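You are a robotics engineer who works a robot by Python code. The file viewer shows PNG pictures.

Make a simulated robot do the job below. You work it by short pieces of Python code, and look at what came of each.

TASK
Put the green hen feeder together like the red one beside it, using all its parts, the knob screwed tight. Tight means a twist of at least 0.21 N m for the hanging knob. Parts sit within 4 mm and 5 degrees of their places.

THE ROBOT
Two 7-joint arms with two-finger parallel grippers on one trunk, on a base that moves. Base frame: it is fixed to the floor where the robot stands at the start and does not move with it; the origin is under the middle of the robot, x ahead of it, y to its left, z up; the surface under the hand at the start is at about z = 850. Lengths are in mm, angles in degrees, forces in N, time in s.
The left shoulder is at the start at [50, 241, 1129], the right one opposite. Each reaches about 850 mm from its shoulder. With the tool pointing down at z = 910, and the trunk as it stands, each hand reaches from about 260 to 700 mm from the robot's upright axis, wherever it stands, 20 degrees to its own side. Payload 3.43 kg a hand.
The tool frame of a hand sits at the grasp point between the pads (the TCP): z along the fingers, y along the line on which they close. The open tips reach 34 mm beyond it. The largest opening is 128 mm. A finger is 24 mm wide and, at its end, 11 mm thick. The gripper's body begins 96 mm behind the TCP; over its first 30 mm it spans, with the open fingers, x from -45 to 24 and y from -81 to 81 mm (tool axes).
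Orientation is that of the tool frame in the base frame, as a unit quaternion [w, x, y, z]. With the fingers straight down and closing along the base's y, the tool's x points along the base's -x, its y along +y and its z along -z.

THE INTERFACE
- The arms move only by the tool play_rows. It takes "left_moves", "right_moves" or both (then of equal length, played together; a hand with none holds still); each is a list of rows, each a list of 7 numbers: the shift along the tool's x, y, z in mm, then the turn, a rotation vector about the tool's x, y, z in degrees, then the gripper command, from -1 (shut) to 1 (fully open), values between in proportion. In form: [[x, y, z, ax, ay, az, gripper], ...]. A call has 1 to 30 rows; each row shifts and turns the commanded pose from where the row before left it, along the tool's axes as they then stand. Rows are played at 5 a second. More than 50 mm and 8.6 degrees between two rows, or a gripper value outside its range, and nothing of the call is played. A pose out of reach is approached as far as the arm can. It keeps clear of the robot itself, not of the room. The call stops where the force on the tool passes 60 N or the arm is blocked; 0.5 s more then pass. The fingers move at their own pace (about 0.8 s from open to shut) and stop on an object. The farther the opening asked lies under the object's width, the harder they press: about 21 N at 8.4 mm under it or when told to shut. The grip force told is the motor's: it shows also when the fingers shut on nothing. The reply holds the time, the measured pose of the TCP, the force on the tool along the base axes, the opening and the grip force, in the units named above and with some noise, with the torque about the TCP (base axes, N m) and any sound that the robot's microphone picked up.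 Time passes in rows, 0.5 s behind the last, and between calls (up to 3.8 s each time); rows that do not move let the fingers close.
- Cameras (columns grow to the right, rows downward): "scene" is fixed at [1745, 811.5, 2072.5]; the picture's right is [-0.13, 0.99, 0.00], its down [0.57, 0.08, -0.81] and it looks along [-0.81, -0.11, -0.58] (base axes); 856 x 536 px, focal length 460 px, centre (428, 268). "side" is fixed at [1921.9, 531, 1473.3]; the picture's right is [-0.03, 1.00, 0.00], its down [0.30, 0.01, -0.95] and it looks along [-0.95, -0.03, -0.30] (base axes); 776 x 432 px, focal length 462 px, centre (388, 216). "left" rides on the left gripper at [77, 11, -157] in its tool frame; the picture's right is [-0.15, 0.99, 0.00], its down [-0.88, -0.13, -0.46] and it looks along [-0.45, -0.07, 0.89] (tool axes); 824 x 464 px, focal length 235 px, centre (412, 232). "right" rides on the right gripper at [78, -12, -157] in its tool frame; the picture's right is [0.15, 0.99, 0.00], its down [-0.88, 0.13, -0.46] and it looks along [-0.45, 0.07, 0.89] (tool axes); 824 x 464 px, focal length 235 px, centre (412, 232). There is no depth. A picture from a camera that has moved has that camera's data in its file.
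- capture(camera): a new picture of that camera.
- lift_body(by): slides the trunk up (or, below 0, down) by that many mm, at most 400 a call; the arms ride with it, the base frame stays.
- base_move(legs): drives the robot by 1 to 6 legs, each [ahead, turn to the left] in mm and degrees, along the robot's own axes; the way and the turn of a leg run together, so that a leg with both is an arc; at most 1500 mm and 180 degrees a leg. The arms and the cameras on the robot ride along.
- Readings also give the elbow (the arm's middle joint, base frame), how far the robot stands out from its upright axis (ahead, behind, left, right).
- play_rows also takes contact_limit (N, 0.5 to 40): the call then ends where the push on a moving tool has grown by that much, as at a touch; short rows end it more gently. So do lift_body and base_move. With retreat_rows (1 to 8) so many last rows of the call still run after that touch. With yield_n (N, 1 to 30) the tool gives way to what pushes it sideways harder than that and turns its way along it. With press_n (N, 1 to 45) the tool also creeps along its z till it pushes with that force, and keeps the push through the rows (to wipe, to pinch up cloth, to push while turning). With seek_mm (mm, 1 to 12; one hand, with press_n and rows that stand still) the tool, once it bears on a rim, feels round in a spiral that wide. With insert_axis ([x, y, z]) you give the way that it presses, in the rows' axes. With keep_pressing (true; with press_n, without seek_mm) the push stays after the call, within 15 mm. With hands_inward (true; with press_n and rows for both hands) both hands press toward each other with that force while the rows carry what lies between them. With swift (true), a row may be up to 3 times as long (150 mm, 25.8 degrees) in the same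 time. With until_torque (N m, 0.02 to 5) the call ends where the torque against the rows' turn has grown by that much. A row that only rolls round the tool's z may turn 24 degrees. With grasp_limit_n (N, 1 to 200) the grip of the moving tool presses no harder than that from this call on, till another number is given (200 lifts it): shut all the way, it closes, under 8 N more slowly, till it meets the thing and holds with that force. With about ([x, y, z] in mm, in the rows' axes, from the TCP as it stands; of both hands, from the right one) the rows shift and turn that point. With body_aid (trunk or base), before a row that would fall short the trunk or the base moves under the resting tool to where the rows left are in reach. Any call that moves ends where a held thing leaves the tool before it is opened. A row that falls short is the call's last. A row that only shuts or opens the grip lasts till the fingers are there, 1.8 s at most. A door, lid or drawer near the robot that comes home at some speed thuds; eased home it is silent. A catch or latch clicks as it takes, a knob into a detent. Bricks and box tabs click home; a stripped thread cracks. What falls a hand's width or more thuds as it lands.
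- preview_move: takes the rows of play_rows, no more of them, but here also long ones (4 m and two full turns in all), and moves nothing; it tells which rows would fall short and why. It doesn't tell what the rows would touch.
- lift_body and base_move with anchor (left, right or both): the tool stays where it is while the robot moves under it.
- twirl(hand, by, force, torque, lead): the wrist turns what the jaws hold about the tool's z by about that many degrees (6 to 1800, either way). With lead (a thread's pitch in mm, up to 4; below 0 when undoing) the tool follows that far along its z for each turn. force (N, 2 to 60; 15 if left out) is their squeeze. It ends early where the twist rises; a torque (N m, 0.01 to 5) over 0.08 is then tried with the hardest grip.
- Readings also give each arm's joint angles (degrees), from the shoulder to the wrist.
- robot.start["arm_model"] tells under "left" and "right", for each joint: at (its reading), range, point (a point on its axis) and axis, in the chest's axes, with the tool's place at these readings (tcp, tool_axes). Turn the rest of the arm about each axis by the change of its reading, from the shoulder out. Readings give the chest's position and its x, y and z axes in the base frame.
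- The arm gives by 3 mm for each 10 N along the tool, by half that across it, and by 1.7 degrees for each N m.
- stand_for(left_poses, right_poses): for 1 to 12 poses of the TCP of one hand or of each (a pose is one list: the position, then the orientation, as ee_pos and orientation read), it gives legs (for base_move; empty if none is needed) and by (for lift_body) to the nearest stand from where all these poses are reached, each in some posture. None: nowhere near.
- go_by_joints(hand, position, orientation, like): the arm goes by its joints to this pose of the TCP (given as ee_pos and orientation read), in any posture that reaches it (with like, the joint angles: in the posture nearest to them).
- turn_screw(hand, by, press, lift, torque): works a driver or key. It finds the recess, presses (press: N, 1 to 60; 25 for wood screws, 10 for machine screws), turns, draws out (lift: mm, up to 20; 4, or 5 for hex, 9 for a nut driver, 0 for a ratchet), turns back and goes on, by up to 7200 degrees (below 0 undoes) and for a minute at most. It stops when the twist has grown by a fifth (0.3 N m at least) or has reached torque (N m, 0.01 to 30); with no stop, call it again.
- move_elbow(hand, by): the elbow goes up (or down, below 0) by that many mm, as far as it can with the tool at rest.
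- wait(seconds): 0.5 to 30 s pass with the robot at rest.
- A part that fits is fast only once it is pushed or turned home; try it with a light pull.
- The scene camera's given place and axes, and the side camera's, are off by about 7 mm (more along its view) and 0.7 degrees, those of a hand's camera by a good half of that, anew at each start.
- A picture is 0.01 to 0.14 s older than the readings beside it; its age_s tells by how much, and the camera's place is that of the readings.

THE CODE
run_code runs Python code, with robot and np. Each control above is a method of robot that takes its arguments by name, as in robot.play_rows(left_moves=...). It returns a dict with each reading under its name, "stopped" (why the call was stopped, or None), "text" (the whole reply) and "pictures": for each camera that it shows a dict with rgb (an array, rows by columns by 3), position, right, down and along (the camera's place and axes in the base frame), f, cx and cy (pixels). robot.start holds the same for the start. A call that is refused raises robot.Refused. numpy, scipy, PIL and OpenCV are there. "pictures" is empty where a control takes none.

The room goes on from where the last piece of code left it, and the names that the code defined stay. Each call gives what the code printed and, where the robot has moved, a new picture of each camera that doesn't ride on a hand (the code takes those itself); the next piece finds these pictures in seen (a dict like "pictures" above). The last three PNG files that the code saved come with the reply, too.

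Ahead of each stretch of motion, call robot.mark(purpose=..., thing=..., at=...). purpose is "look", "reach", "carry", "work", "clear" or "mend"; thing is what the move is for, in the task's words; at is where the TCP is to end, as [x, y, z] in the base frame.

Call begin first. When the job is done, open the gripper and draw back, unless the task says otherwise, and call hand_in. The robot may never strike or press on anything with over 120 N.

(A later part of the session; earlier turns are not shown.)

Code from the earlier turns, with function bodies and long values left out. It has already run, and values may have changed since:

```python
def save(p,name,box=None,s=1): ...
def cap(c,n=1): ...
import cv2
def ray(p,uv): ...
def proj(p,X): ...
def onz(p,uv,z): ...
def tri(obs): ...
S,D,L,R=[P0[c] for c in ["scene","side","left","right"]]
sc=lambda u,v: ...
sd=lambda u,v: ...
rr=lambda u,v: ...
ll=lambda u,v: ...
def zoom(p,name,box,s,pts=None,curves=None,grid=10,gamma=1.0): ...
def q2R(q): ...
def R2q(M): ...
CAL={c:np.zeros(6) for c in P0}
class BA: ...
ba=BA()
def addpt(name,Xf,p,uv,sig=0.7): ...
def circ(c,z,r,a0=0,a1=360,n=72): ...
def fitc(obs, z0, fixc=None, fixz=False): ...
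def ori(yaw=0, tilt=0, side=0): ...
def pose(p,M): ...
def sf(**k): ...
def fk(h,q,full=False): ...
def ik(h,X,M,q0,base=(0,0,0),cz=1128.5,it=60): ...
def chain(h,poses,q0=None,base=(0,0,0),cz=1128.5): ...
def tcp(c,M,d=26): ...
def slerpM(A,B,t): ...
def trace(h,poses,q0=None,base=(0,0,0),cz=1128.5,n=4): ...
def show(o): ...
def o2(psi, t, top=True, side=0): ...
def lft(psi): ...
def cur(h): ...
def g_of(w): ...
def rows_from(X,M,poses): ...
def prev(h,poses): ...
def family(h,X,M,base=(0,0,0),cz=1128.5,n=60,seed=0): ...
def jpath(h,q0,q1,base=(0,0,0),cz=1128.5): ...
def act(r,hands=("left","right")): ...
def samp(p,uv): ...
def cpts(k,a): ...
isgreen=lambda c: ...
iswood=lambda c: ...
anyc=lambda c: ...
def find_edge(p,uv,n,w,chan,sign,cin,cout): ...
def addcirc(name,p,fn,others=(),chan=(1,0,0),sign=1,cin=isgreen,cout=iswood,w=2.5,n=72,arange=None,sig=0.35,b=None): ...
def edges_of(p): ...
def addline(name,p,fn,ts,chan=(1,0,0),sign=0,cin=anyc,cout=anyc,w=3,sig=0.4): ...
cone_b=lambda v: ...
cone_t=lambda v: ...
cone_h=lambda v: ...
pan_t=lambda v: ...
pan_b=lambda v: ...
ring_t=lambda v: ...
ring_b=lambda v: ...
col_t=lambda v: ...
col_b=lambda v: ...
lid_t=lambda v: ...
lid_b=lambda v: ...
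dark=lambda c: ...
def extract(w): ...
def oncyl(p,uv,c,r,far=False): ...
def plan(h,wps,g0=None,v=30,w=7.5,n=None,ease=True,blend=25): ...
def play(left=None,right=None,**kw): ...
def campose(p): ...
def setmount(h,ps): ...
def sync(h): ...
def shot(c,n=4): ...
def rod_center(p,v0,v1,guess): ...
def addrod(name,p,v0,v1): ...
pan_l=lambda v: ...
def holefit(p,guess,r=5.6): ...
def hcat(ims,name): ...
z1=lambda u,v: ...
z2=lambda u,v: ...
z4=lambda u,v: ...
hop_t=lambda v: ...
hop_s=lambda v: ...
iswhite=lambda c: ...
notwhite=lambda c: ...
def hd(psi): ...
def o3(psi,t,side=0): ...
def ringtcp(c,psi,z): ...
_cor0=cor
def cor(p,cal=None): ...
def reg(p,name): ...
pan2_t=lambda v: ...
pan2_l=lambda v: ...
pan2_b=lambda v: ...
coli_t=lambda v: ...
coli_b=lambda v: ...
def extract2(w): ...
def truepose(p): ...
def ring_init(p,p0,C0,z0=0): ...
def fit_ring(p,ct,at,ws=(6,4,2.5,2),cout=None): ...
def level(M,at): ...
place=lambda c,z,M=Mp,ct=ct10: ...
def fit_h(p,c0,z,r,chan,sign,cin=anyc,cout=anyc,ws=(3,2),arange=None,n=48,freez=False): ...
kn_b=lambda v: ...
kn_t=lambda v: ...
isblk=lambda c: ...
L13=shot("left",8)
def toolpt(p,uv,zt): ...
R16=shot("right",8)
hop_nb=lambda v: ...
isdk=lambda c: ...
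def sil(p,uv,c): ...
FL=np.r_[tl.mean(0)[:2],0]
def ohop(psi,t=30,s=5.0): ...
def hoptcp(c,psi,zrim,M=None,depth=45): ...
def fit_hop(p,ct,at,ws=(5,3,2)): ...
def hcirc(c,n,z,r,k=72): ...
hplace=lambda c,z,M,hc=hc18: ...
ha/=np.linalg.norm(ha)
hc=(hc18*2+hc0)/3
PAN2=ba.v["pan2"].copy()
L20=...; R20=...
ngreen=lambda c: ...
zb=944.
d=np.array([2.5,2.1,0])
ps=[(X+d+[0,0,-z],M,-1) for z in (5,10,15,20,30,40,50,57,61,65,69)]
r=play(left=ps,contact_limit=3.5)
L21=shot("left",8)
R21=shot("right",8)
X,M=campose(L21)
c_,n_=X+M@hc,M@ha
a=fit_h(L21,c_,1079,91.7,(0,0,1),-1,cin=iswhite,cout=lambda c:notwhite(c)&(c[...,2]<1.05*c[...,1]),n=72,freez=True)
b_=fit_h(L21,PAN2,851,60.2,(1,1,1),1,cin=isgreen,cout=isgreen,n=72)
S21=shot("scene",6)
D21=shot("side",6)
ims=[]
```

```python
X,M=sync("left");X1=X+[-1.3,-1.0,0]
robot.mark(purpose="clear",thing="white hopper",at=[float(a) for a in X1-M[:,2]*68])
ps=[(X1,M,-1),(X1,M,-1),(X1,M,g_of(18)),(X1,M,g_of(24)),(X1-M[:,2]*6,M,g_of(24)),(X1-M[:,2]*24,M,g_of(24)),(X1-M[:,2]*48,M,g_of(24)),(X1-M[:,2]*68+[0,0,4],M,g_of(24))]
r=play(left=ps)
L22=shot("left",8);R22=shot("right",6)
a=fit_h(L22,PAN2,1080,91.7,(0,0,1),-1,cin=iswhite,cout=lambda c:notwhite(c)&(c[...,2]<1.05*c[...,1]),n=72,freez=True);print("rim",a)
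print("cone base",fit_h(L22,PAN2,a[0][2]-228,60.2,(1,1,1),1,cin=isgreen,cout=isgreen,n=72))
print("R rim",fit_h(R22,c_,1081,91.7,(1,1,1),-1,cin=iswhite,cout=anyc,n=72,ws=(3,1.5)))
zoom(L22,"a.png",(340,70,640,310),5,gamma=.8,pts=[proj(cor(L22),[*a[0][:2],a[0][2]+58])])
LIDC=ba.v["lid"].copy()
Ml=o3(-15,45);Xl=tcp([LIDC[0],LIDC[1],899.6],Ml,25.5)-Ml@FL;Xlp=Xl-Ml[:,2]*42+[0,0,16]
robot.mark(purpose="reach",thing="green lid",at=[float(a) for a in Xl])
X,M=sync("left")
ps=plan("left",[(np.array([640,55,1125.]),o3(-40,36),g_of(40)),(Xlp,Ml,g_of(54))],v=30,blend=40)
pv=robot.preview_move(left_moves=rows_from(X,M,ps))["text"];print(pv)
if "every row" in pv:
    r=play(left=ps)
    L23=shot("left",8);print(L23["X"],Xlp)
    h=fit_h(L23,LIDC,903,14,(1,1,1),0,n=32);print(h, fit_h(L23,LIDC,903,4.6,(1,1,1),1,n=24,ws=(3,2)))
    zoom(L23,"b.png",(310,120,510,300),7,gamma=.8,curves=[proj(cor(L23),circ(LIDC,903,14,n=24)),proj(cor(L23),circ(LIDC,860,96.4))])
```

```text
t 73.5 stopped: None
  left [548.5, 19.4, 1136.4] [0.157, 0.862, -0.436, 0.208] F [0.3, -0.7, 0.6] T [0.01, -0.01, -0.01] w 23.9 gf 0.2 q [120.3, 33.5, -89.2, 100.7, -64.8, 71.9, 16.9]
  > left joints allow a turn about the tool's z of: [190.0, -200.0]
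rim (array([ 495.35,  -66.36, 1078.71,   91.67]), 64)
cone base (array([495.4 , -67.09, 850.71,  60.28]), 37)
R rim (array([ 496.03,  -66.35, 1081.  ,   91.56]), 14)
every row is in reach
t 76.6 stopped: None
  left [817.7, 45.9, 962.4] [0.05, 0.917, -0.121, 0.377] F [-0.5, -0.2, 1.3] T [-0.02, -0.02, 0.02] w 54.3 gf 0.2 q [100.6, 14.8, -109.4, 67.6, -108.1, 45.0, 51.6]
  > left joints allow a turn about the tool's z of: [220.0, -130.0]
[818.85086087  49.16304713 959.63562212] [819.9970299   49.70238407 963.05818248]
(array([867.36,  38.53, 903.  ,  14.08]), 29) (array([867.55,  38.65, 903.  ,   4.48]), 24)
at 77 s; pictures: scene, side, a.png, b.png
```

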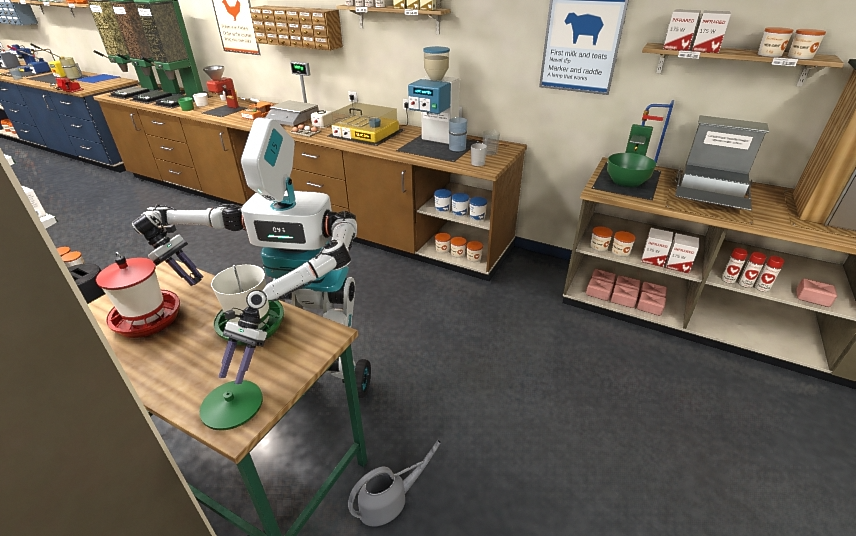

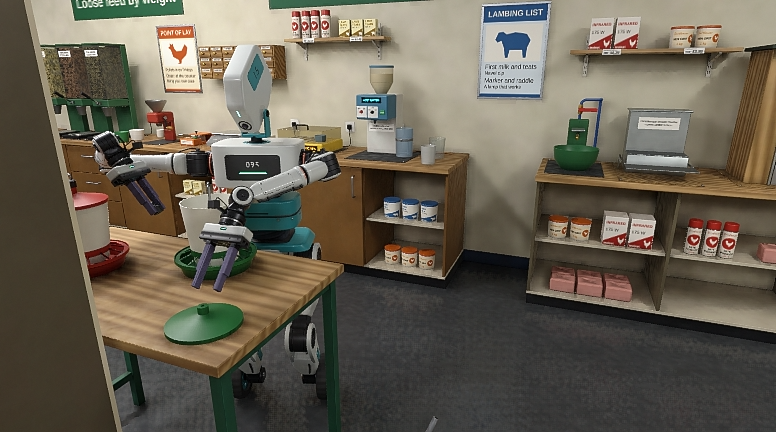

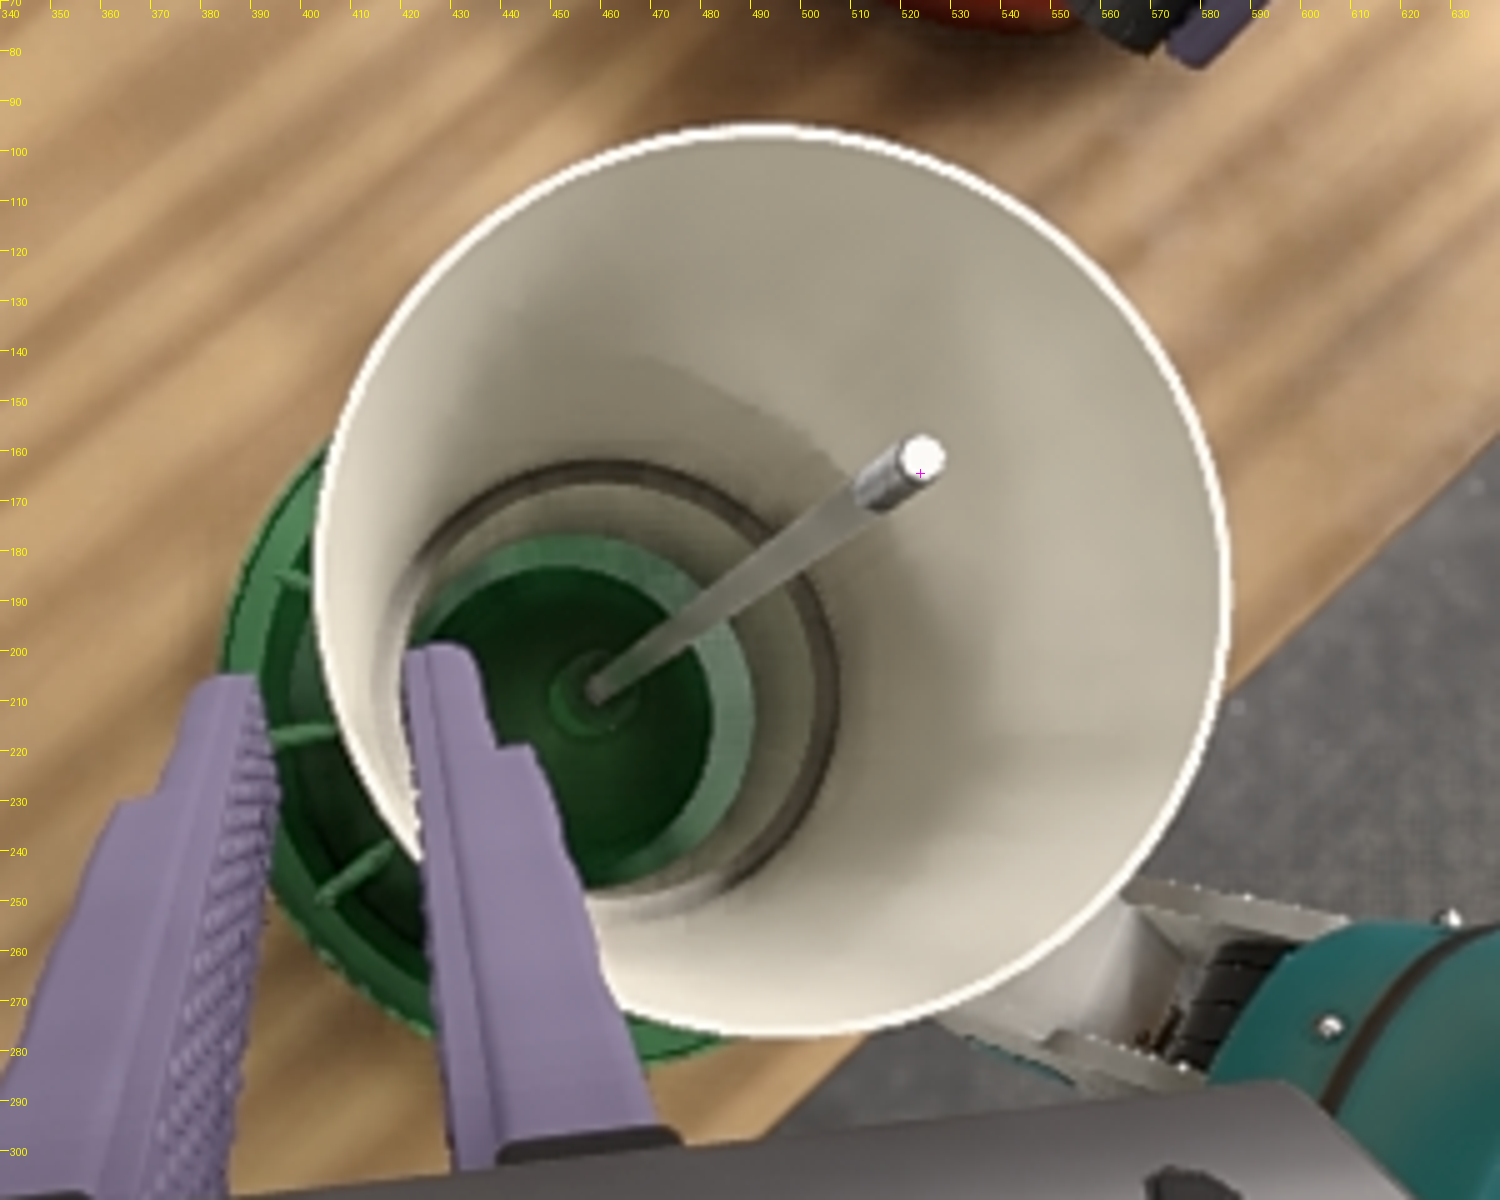

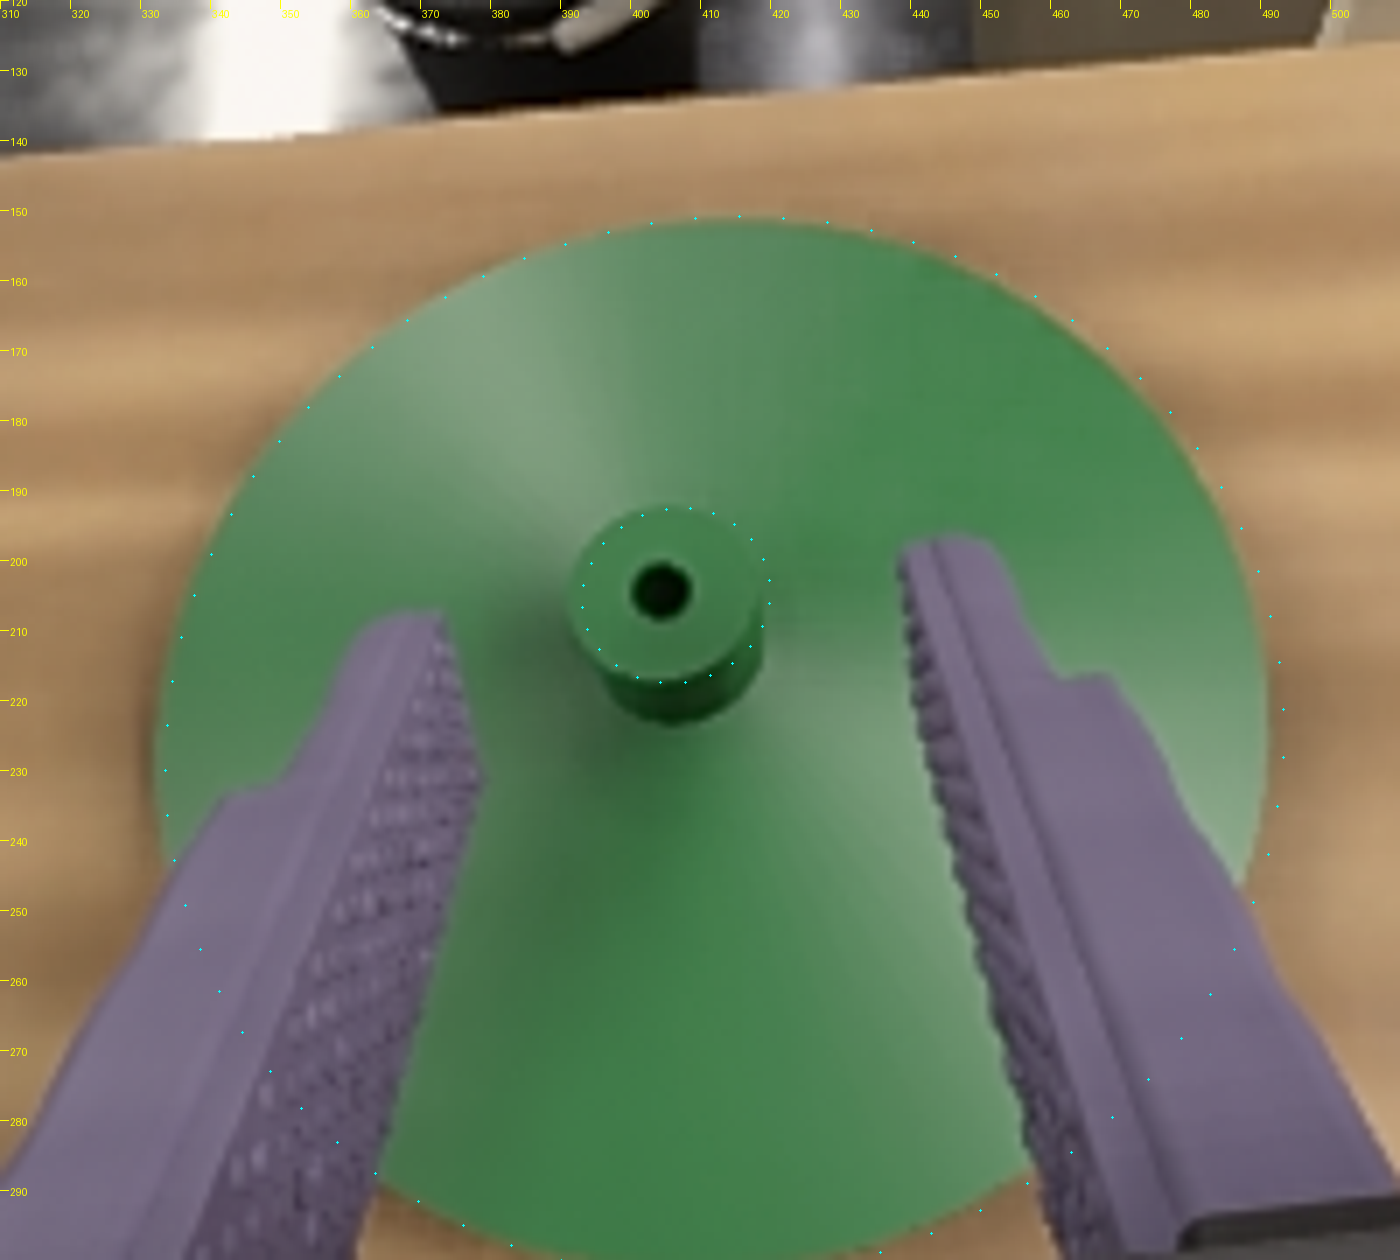

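```python
def fit_lid(p,c0,n0,ws=(4,2.5,1.5),tsig=.1,cout=None):
    b=BA();b.v.update({k:v for k,v in ba.v.items() if k in CAL});b.var("c",c0,[8,8,8]);b.var("t",n0[:2],[tsig,tsig])
    def cir(z,r):
        def f(v):
            n=np.r_[v["t"],np.sqrt(1-(v["t"]**2).sum())];A=np.cross([0,1,0],n);A/=np.linalg.norm(A);return (v["c"]+n*z,A*r,np.cross(n,A)*r)
        return f
    grn=lambda c:(c[...,1]>1.08*c[...,0])&(c[...,1]>1.05*c[...,2])
    for w in ws:
        ns=[addcirc("h1",p,cir(-43.0,96.3),chan=(1,-1,0),sign=1,cin=grn,cout=cout or (lambda c:~grn(c)&(c[...,2]<1.05*c[...,1])),w=w,b=b,n=96),
        addcirc("h2",p,cir(0,4.55),chan=(0,1,0),sign=1,cin=anyc,cout=grn,w=min(w,3),b=b,n=24)]
        b.solve(False,free=["c","t"])
    print(ns,b.v["c"].round(1),np.degrees(b.v["t"]).round(2),b.sd["c"].round(2),np.degrees(b.sd["t"]).round(2))
    return b.v["c"].copy(),np.r_[b.v["t"],np.sqrt(1-(b.v["t"]**2).sum())]
lc,ln=fit_lid(L23,np.array([867.4,38.6,903]),np.array([0,0,1.]),tsig=.004)
Xl=tcp(lc+[0,0,-3.4],Ml,25.5)-Ml@FL;print(Xl)
X,M=sync("left")
ps=plan("left",[(Xl-Ml[:,2]*18+[0,0,4],Ml,g_of(48)),(Xl,Ml,g_of(42))],v=16)
r=play(left=ps)
L24=shot("left",6);X,M=campose(L24);lc,ln=fit_lid(L24,lc,np.array([0,0,1.]),tsig=.004)
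print("still to go",tcp(lc+[0,0,-3.4],Ml,25.5)-Ml@FL-X)
zoom(L24,"b.png",(310,120,510,300),7,gamma=.8,curves=[proj(cor(L24),hcirc(lc,ln,0,14,24)),proj(cor(L24),hcirc(lc,ln,-43,96.3))])
```

```text
[76, 24] [867.9  38.7 902.1] [ 0.17 -0.06] [0.23 0.17 0.44] [0.16 0.16]
[850.33902864  43.83487023 916.41806231]
t 78.6 stopped: None
  left [848.0, 40.1, 919.4] [0.05, 0.916, -0.122, 0.379] F [0.0, 0.9, 0.2] T [0.0, -0.01, -0.01] w 41.8 gf 0.1 q [93.8, 8.6, -109.0, 53.6, -106.4, 40.3, 44.6]
  > left joints allow a turn about the tool's z of: [220.0, -130.0]
[65, 24] [867.1  36.9 904.1] [ 0.19 -0.07] [0.2  0.14 0.36] [0.14 0.13]
still to go [ 0.14324076  0.99012809 -0.50883101]
at 79 s; pictures: scene, side, b.png
```

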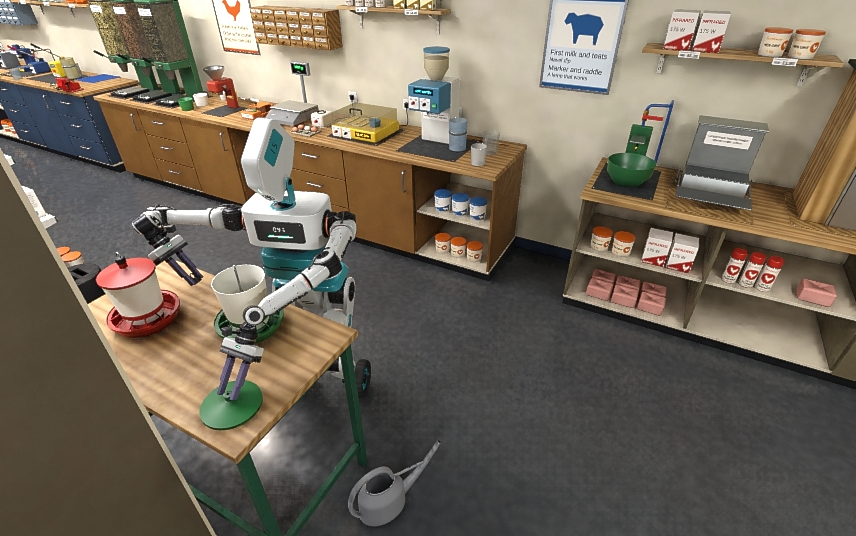

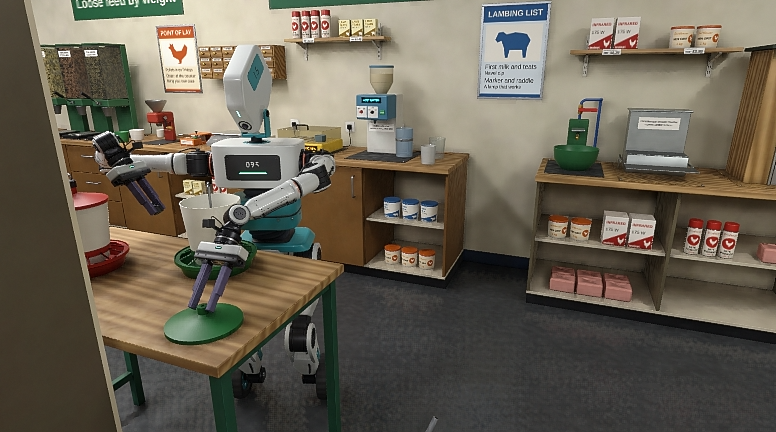

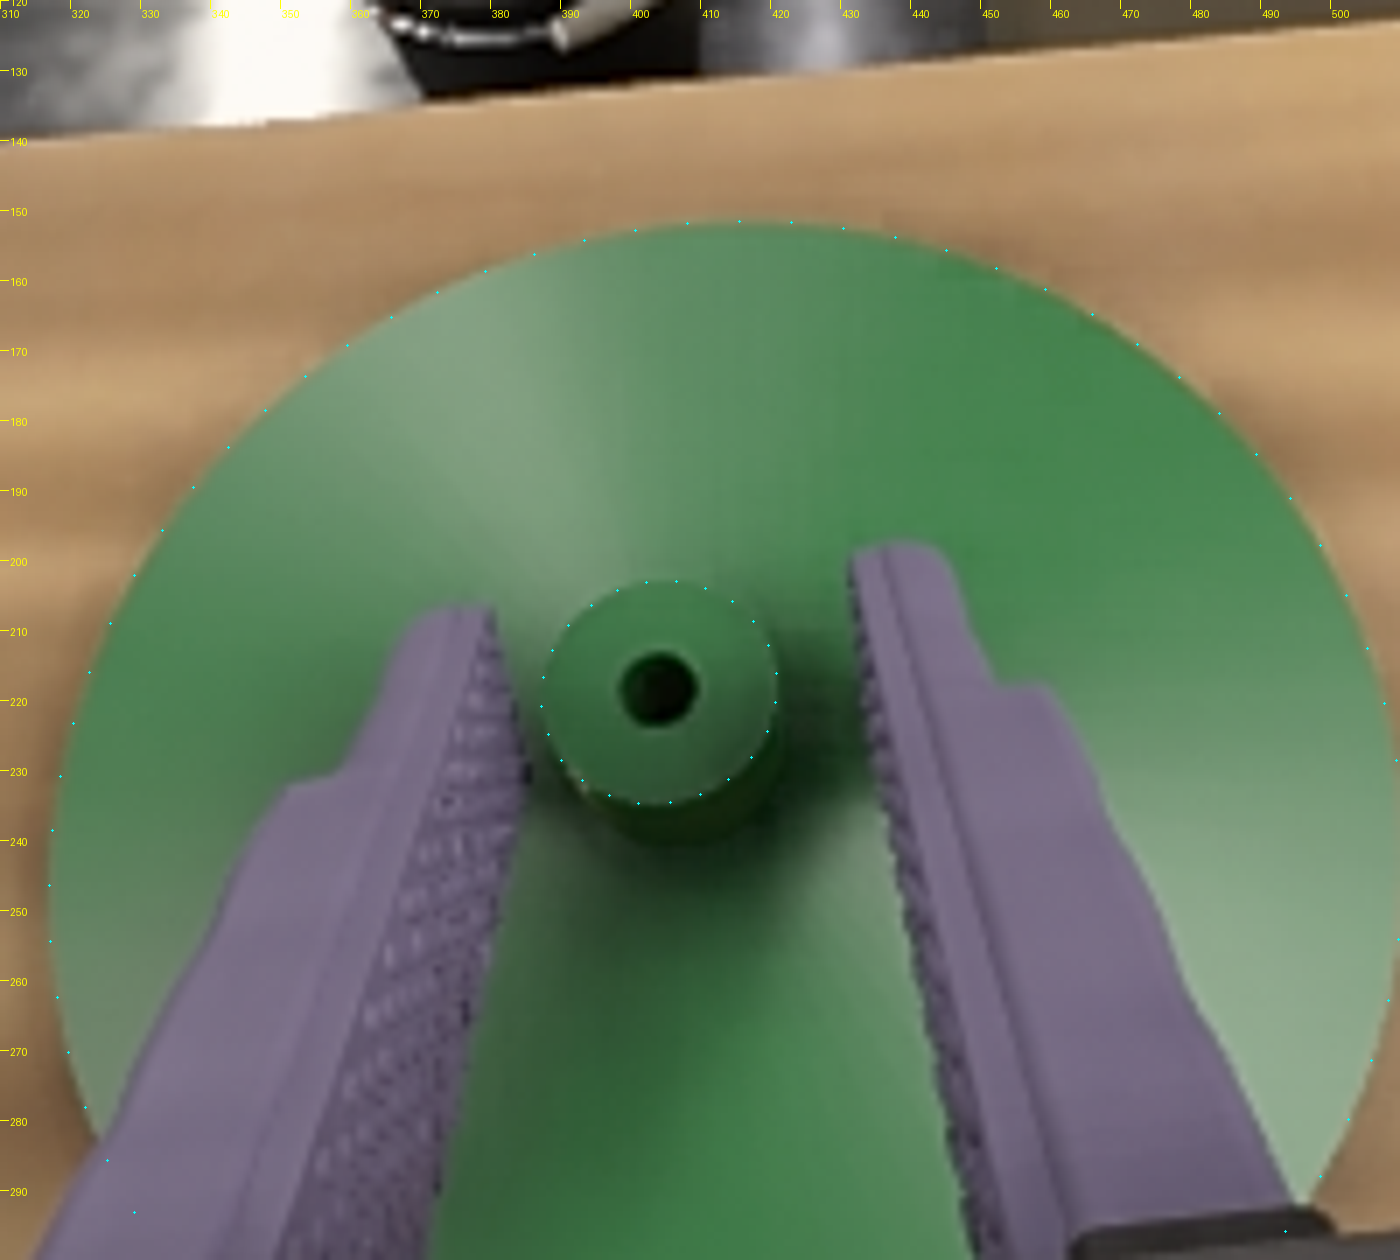

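```python
X,M=sync("left");X1=X+[0.1,1.0,-0.5]
r=play(left=[(X1,M,g_of(36)),(X1,M,-1)])
L25=shot("left",6);X,M=campose(L25);lc,ln=fit_lid(L25,lc,np.array([0,0,1.]),tsig=.01)
lc_t=M.T@(lc-X);la_t=M.T@ln;print(lc_t,la_t)
Ml2=level(o3(-50,45),la_t)
lplace=lambda c,z,M=Ml2:np.r_[c[:2],z]-M@lc_t
robot.mark(purpose="carry",thing="green lid",at=[float(a) for a in lplace(PAN2,1127)])
Mm=level(o3(-32,45),la_t)
wps=[(X+[-3,0,45],M,-1),(lplace([725,50],1170,Mm),Mm,-1),(lplace([590,18],1204),Ml2,-1)]
ps=plan("left",wps,v=32,blend=35)
print(len(ps),[ (p[0]+p[1]@lc_t).round().tolist() for p in ps])
pv=robot.preview_move(left_moves=rows_from(X,M,ps))["text"];print(pv)
if "every row" in pv:
    r=play(left=ps)
    L26=shot("left",10);X,M=campose(L26);print(X+M@lc_t,M@la_t,np.array(r["left_ee_pos"])+M@lc_t)
    c2,n2=fit_lid(L26,X+M@lc_t,M@la_t,tsig=.03);print(M.T@(c2-X),M.T@n2)
    zoom(L26,"a.png",(300,110,640,330),4.5,gamma=.8,curves=[proj(cor(L26),hcirc(c2,n2,0,14,24)),proj(cor(L26),hcirc(c2,n2,-43,96.3)),proj(cor(L26),circ(PAN2,1081,91.7))],pts=[proj(cor(L26),[*PAN2,1139])])
    save(L26,"b.png",s=2)
```

```text
t 79.3 stopped: None
  left [848.0, 41.1, 919.6] [0.05, 0.916, -0.122, 0.379] F [0.1, -0.5, 0.4] T [-0.02, -0.04, -0.01] w 27.3 gf 20.8 q [93.8, 8.9, -108.9, 53.9, -106.4, 40.3, 44.6]
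  > left joints allow a turn about the tool's z of: [220.0, -130.0]
[68, 24] [867.3  36.5 903. ] [ 0.2 -0.1] [0.2  0.15 0.35] [0.16 0.15]
[ 2.65390551  2.18073871 23.52218049] [ 7.10118024e-01 -4.08409335e-04 -7.04082542e-01]
16 [[866.0, 37.0, 918.0], [859.0, 37.0, 947.0], [847.0, 38.0, 974.0], [831.0, 40.0, 1000.0], [815.0, 41.0, 1026.0], [799.0, 43.0, 1052.0], [783.0, 44.0, 1078.0], [766.0, 46.0, 1104.0], [750.0, 48.0, 1130.0], [732.0, 48.0, 1154.0], [709.0, 45.0, 1171.0], [681.0, 39.0, 1181.0], [651.0, 32.0, 1189.0], [621.0, 25.0, 1196.0], [601.0, 20.0, 1201.0], [590.0, 18.0, 1204.0]]
every row is in reach
t 83.0 stopped: None
  left [578.7, 32.6, 1220.9] [0.164, 0.838, -0.387, 0.347] F [-0.2, 0.6, -1.4] T [0.01, -0.01, 0.02] w 27.3 gf 21.2 q [125.1, 38.4, -85.8, 101.2, -71.3, 66.0, 20.6]
  > left joints allow a turn about the tool's z of: [190.0, -190.0]
[ 592.01045261   17.55350631 1205.50056009] [0.00501072 0.00588445 0.99997013] [ 588.97551898   16.93969349 1206.26236629]
[60, 18] [ 592.    17.5 1205.5] [0.39 0.37] [0.21 0.19 0.42] [0.16 0.16]
[ 2.68260138  2.24350519 23.57293216] [ 0.71066258 -0.00221696 -0.70352952]
at 83 s; pictures: scene, side, a.png, b.png
```

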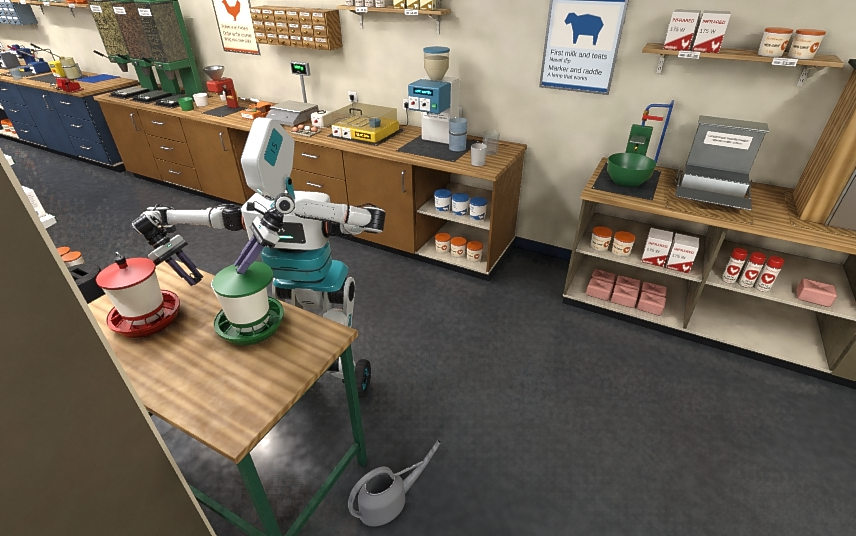

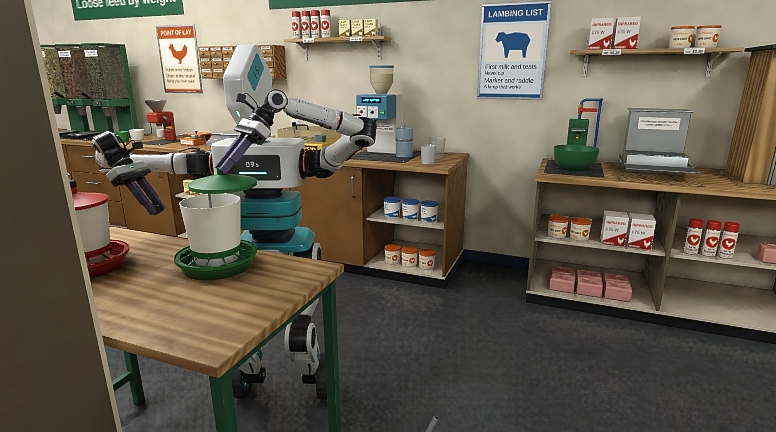

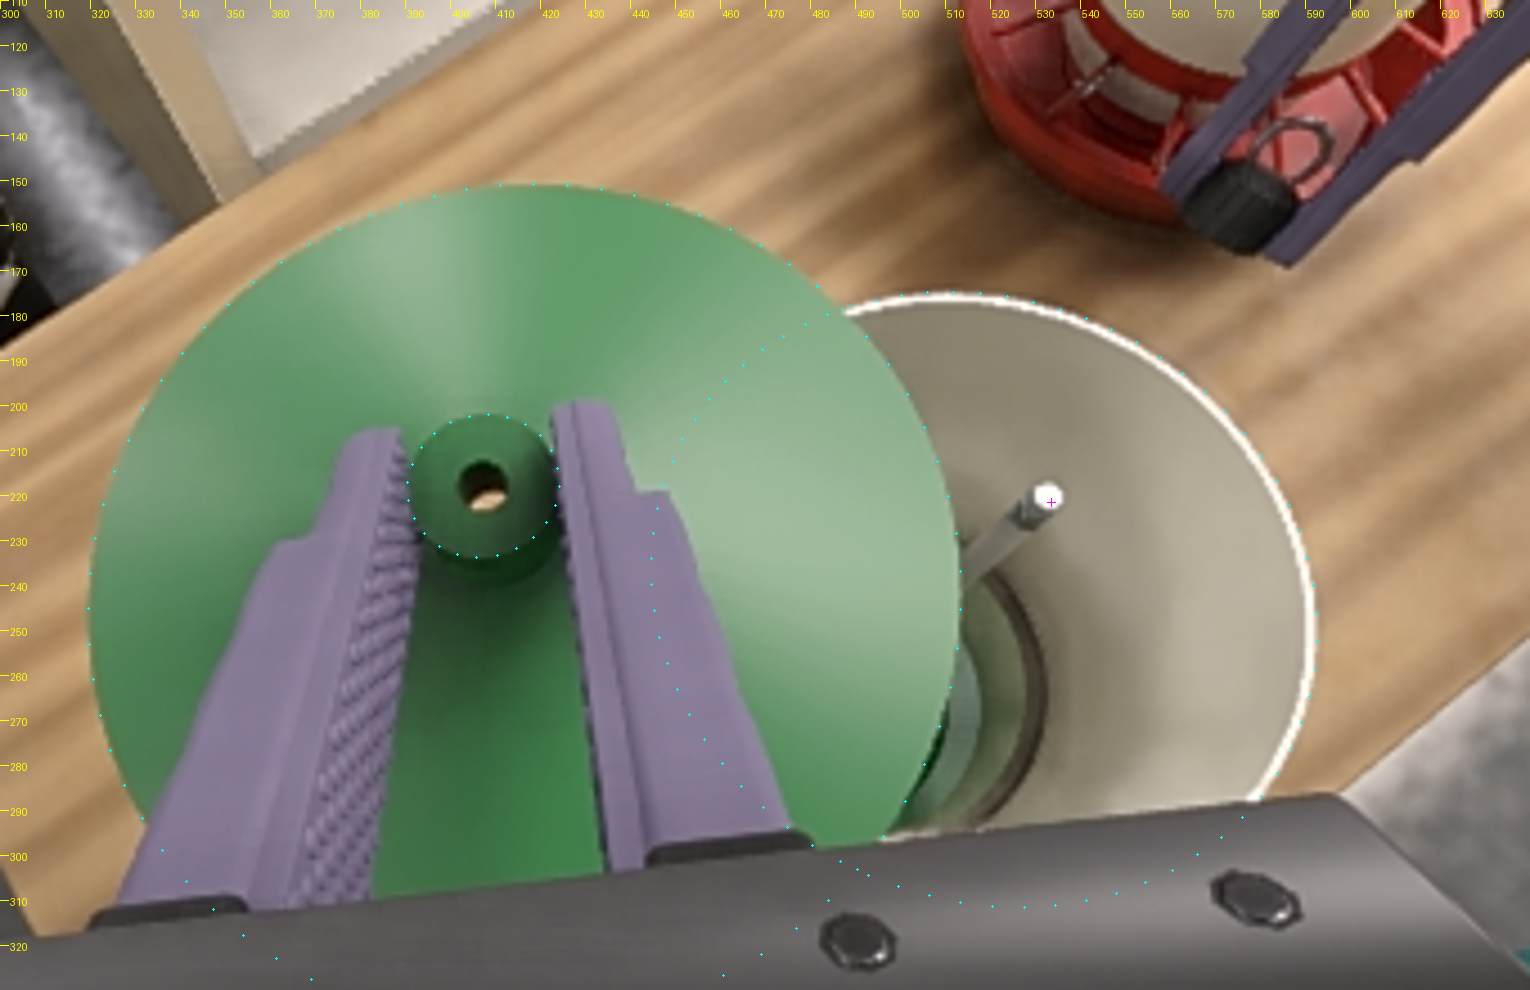

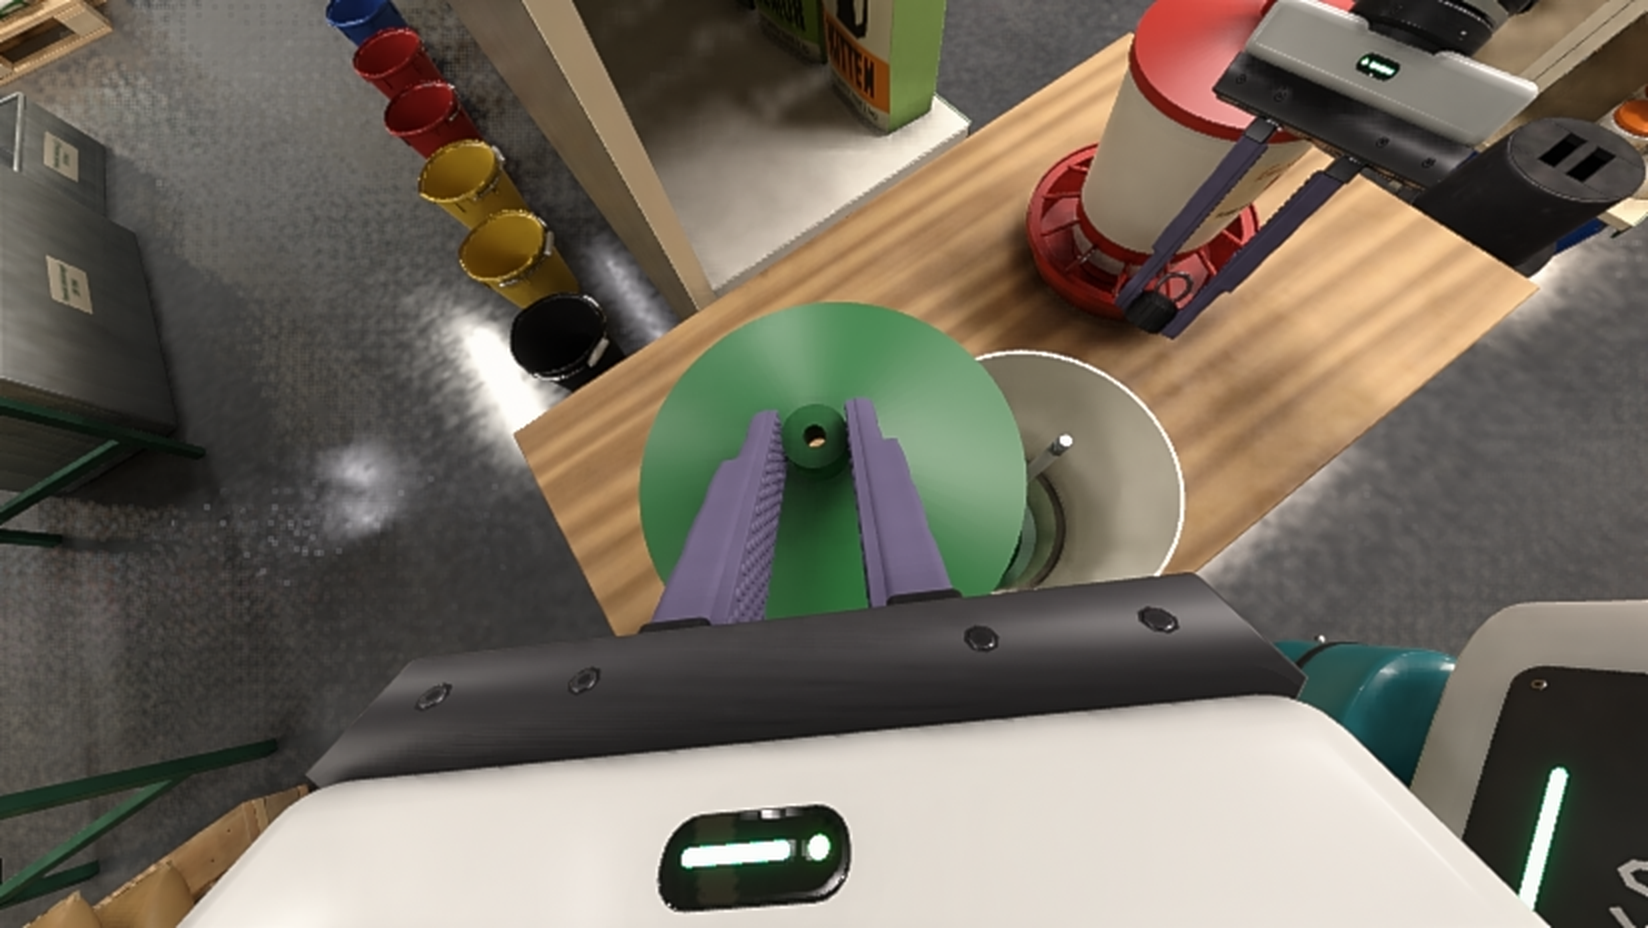

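```python
def blob(p,g,r=3.5):
    a=np.radians(np.arange(0,360,15));n=np.stack([np.cos(a),np.sin(a)],1);c=np.array(g,float)
    for i in range(3):
        e,ok=find_edge(p,c+n*r,n,1.8,(1,1,1),-1,anyc,anyc);c=np.array(cv2.fitEllipse(e[ok].astype(np.float32))[0])
    return c
tipuv={"L20":(L20,blob(L20,(521,212.2),4.2)),"L21":(L21,blob(L21,(598.9,188.8),6.7)),"L22":(L22,blob(L22,(524.4,161.3),4.5)),"L26":(L26,blob(L26,(532.7,220.1),3.1)),"L13":(L13,blob(L13,(807.6,381.5),5))}
print({k:v[1].round(2) for k,v in tipuv.items()})
for k,p in dict(L20=L20,L21=L21,L22=L22,L26=L26).items(): reg(p,k)
for k in ba.pr:
    if k.startswith("ppL"): ba.pr[k]=(np.zeros(6),np.array([1,1,1,.1,.1,.1]))
# the start's reading sat off the camera's own pose: let the left fingertips float in the tool frame
ba.var("fl",[0,0,0],[2.5,2.5,2.5])
T0,M0=campose(L)
for i,((sx,sy),uv) in enumerate(zip([(1,-1),(-1,-1),(1,1),(-1,1)],[(330.7,213.3),(338.7,237.3),(483.3,191.5),(483.8,217.5)])):
    ba.add(f"tipleft{i}",lambda v,C,sx=sx,sy=sy,uv=np.array(uv):(proj(_cor0(L,v),T0+M0@(v["fl"]+np.array([sx*v["tipw"][2],sy*v["tipw"][0],v["tipw"][1]])))-uv))
ba.var("tip2",[495.5,-67.7,1139]);ba.var("hop2",[495.8,-67,1081],[3,3,3]);ba.var("cone2",[495.5,-67.7,852.6],[2,2,2])
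ba.add("tip2pr",lambda v,C:np.r_[(v["tip2"][2]-v["rodtop"][2])/.1,(v["tip2"][:2]-v["pan2"]-(v["rodtop"][:2]-v["pan"][:2]))/.3,(v["cone2"][:2]-v["pan2"])/.4,(v["cone2"][2]-v["zt"][0]-v["coneb"][1]-2.3)/.5])
for k,(p,uv) in tipuv.items(): addpt("tip"+k,lambda v:v["tip2"],p,uv,0.3 if k!="L13" else 1.0)
for w in (4,2):
    for k,p in dict(L22=L22,L26=L26).items():
        addcirc("h2"+k,p,lambda v:(*v["hop2"],v["hop"][3]),chan=(0,0,1),sign=-1,cin=iswhite,cout=lambda c:notwhite(c)&(c[...,2]<1.05*c[...,1])&(c[...,1]<1.1*c[...,0]),w=w)
    for k,p in dict(L20=L20,L21=L21,L22=L22).items():
        addcirc("c2"+k,p,lambda v:(*v["cone2"],60.2),chan=(1,1,1),sign=1,cin=isgreen,cout=isgreen,w=min(w,2.5))
    ba.solve(False,free=["left","fl","hop","lid","pan2","tip2","hop2","cone2","rodtop"]+[k for k in ba.v if k.startswith("ppL")])
for n in ["left","fl","pan2","tip2","hop2","cone2","rodtop"]+[k for k in ba.v if k.startswith("ppL")]: print(n,ba.v[n].round(2),ba.sd[n].round(2)[:3])
for nm,fn in ba.terms:
    if "L2" in nm or nm in("tipL13","tip2pr"): print(nm,np.sqrt((np.ravel(fn(ba.v,lambda p:cor(p,ba.v)))**2).mean()).round(1),end=" ")
c2,n2=fit_lid(L26,c2,n2,tsig=.03)
print("hub",c2,"tip",ba.v["tip2"],"go",ba.v["tip2"]-c2)
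```

```text
{'L20': array([520.82, 212.15]), 'L21': array([599.26, 188.7 ]), 'L22': array([524.62, 161.55]), 'L26': array([533.  , 220.34]), 'L13': array([807.61, 381.63])}
left [ 3.42 -3.89  3.34 -0.1   0.12  0.16] [0.59 0.52 0.53]
fl [-0.13  2.23 -0.71] [0.75 0.68 1.2 ]
pan2 [495.53 -67.74] [0.11 0.11]
tip2 [ 496.36  -68.   1139.37] [0.38 0.36 0.45]
hop2 [ 495.13  -66.99 1079.67] [0.45 0.61 0.98]
cone2 [495.41 -67.69 852.71] [0.36 0.35 0.46]
rodtop [ 496.08  -67.3  1139.37] [0.25 0.28 0.45]
ppL [-0.31 -1.47  0.14 -0.01  0.07 -0.07] [0.68 0.84 0.68]
ppL8 [ 1.22  0.67 -0.06  0.02  0.06 -0.01] [0.73 0.68 0.58]
ppL13 [ 2.67 -0.75 -0.52  0.08  0.04  0.  ] [0.77 0.65 0.55]
ppL16 [ 0.61 -0.24 -0.21 -0.16  0.02  0.06] [0.63 0.64 0.58]
ppL20 [-0.96  0.55 -0.03  0.06  0.06 -0.01] [0.65 0.62 0.87]
ppL21 [-0.49 -0.75  0.74 -0.06 -0.04  0.  ] [0.65 0.65 0.76]
ppL22 [ 0.25 -0.12  0.85 -0.07  0.01  0.01] [0.58 0.65 0.83]
ppL26 [-0.09  0.05 -0.88  0.05 -0.01 -0.  ] [0.63 0.71 0.95]
tip2pr 0.6 tipL20 0.0 tipL21 0.2 tipL22 0.3 tipL26 0.4 tipL13 0.9 h2L22 0.1 h2L26 0.2 c2L20 0.3 c2L21 0.7 c2L22 0.3 [60, 18] [ 591.6   17.5 1205.6] [0.39 0.38] [0.21 0.19 0.42] [0.16 0.16]
hub [ 591.61519759   17.46253134 1205.56555877] tip [ 496.36463576  -68.00074604 1139.37347436] go [-95.25056182 -85.46327738 -66.1920844 ]
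at 83 s; pictures: none, as the robot has not moved
```

```python
X,M=sync("left");lc_t=M.T@(c2-X);la_t=M.T@n2
Ml2=level(M,la_t);TIP=np.array([496.45,-68.2,1140.])
lplace=lambda c,z,M=Ml2:np.r_[c[:2],z]-M@lc_t
ps=plan("left",[(lplace(TIP+[14,12,0],1205),Ml2,-1),(lplace(TIP,1196),Ml2,-1),(lplace(TIP,1180),Ml2,-1)],v=24,blend=8)
print([ (p[0]+p[1]@lc_t).round().tolist() for p in ps])
r=play(left=ps)
L27=shot("left",8);R27=shot("right",8);S27=shot("scene",8);D27=shot("side",8)
X,M=campose(L27);c_,n_=X+M@lc_t,M@la_t;print(c_,n_,np.array(r["left_ee_pos"])+M@lc_t)
# pose check on fixed things, against the picture before
def match(pa,pb,pts,z):
    out=[]
    for uv in pts:
        Xw=onz(_cor0(pa,CAL),uv,z);g=np.arange(-30,30.1,1.);G=np.stack(np.meshgrid(g,g),-1)
        W=np.concatenate([G+Xw[:2],np.full(G.shape[:2]+(1,),z)],-1)
        A=samp(pa,proj(_cor0(pa,CAL),W)).mean(-1).astype(np.float32);B_=samp(pb,proj(_cor0(pb,CAL),W)).mean(-1).astype(np.float32)
        wm=np.eye(2,3,dtype=np.float32)
        try:
            cc,wm=cv2.findTransformECC(A,B_,wm,cv2.MOTION_TRANSLATION);out.append((Xw[:2].round(),wm[:,2].round(2),round(cc,3)))
        except cv2.error: out.append(None)
    return out
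print(match(L26,L27,[(257,217),(768,145)],849.4),match(L26,L27,[(530,115)],895))
save(L27,"a.png",s=2)
ims=[]
for p in (S27,D27):
    c=cor(p);u=proj(c,[*PAN2,1125]).round().astype(int)
    ims.append(zoom(p,None,(u[0]-42,u[1]-35,u[0]+42,u[1]+35),9.5,curves=[proj(c,k) for k in (hcirc(c_,n_,-53.5,96.3),circ(ba.v["hop2"],1080.5,91.7))],pts=[proj(c,c_)]))
hcat(ims,"c.png")
```

```text
[[583.0, 10.0, 1206.0], [567.0, -5.0, 1205.0], [550.0, -20.0, 1205.0], [534.0, -35.0, 1205.0], [517.0, -50.0, 1205.0], [502.0, -64.0, 1199.0], [496.0, -68.0, 1188.0], [496.0, -68.0, 1180.0]]
t 84.8 stopped: None
  left [483.8, -53.9, 1194.8] [0.164, 0.837, -0.388, 0.35] F [0.4, -0.3, -0.1] T [0.02, 0.03, -0.02] w 27.3 gf 21.4 q [132.3, 28.7, -86.8, 115.0, -77.6, 60.5, 46.7]
  > left joints allow a turn about the tool's z of: [220.0, -150.0]
[ 496.86638618  -69.85243123 1177.78503809] [-0.0016403   0.00346361  0.99999266] [ 493.7811217   -69.61952373 1180.26184472]
[None, None] [(array([ 584., -449.]), array([-0.71,  6.02], dtype=float32), 0.417)]
at 85 s; pictures: scene, side, a.png, c.png
```

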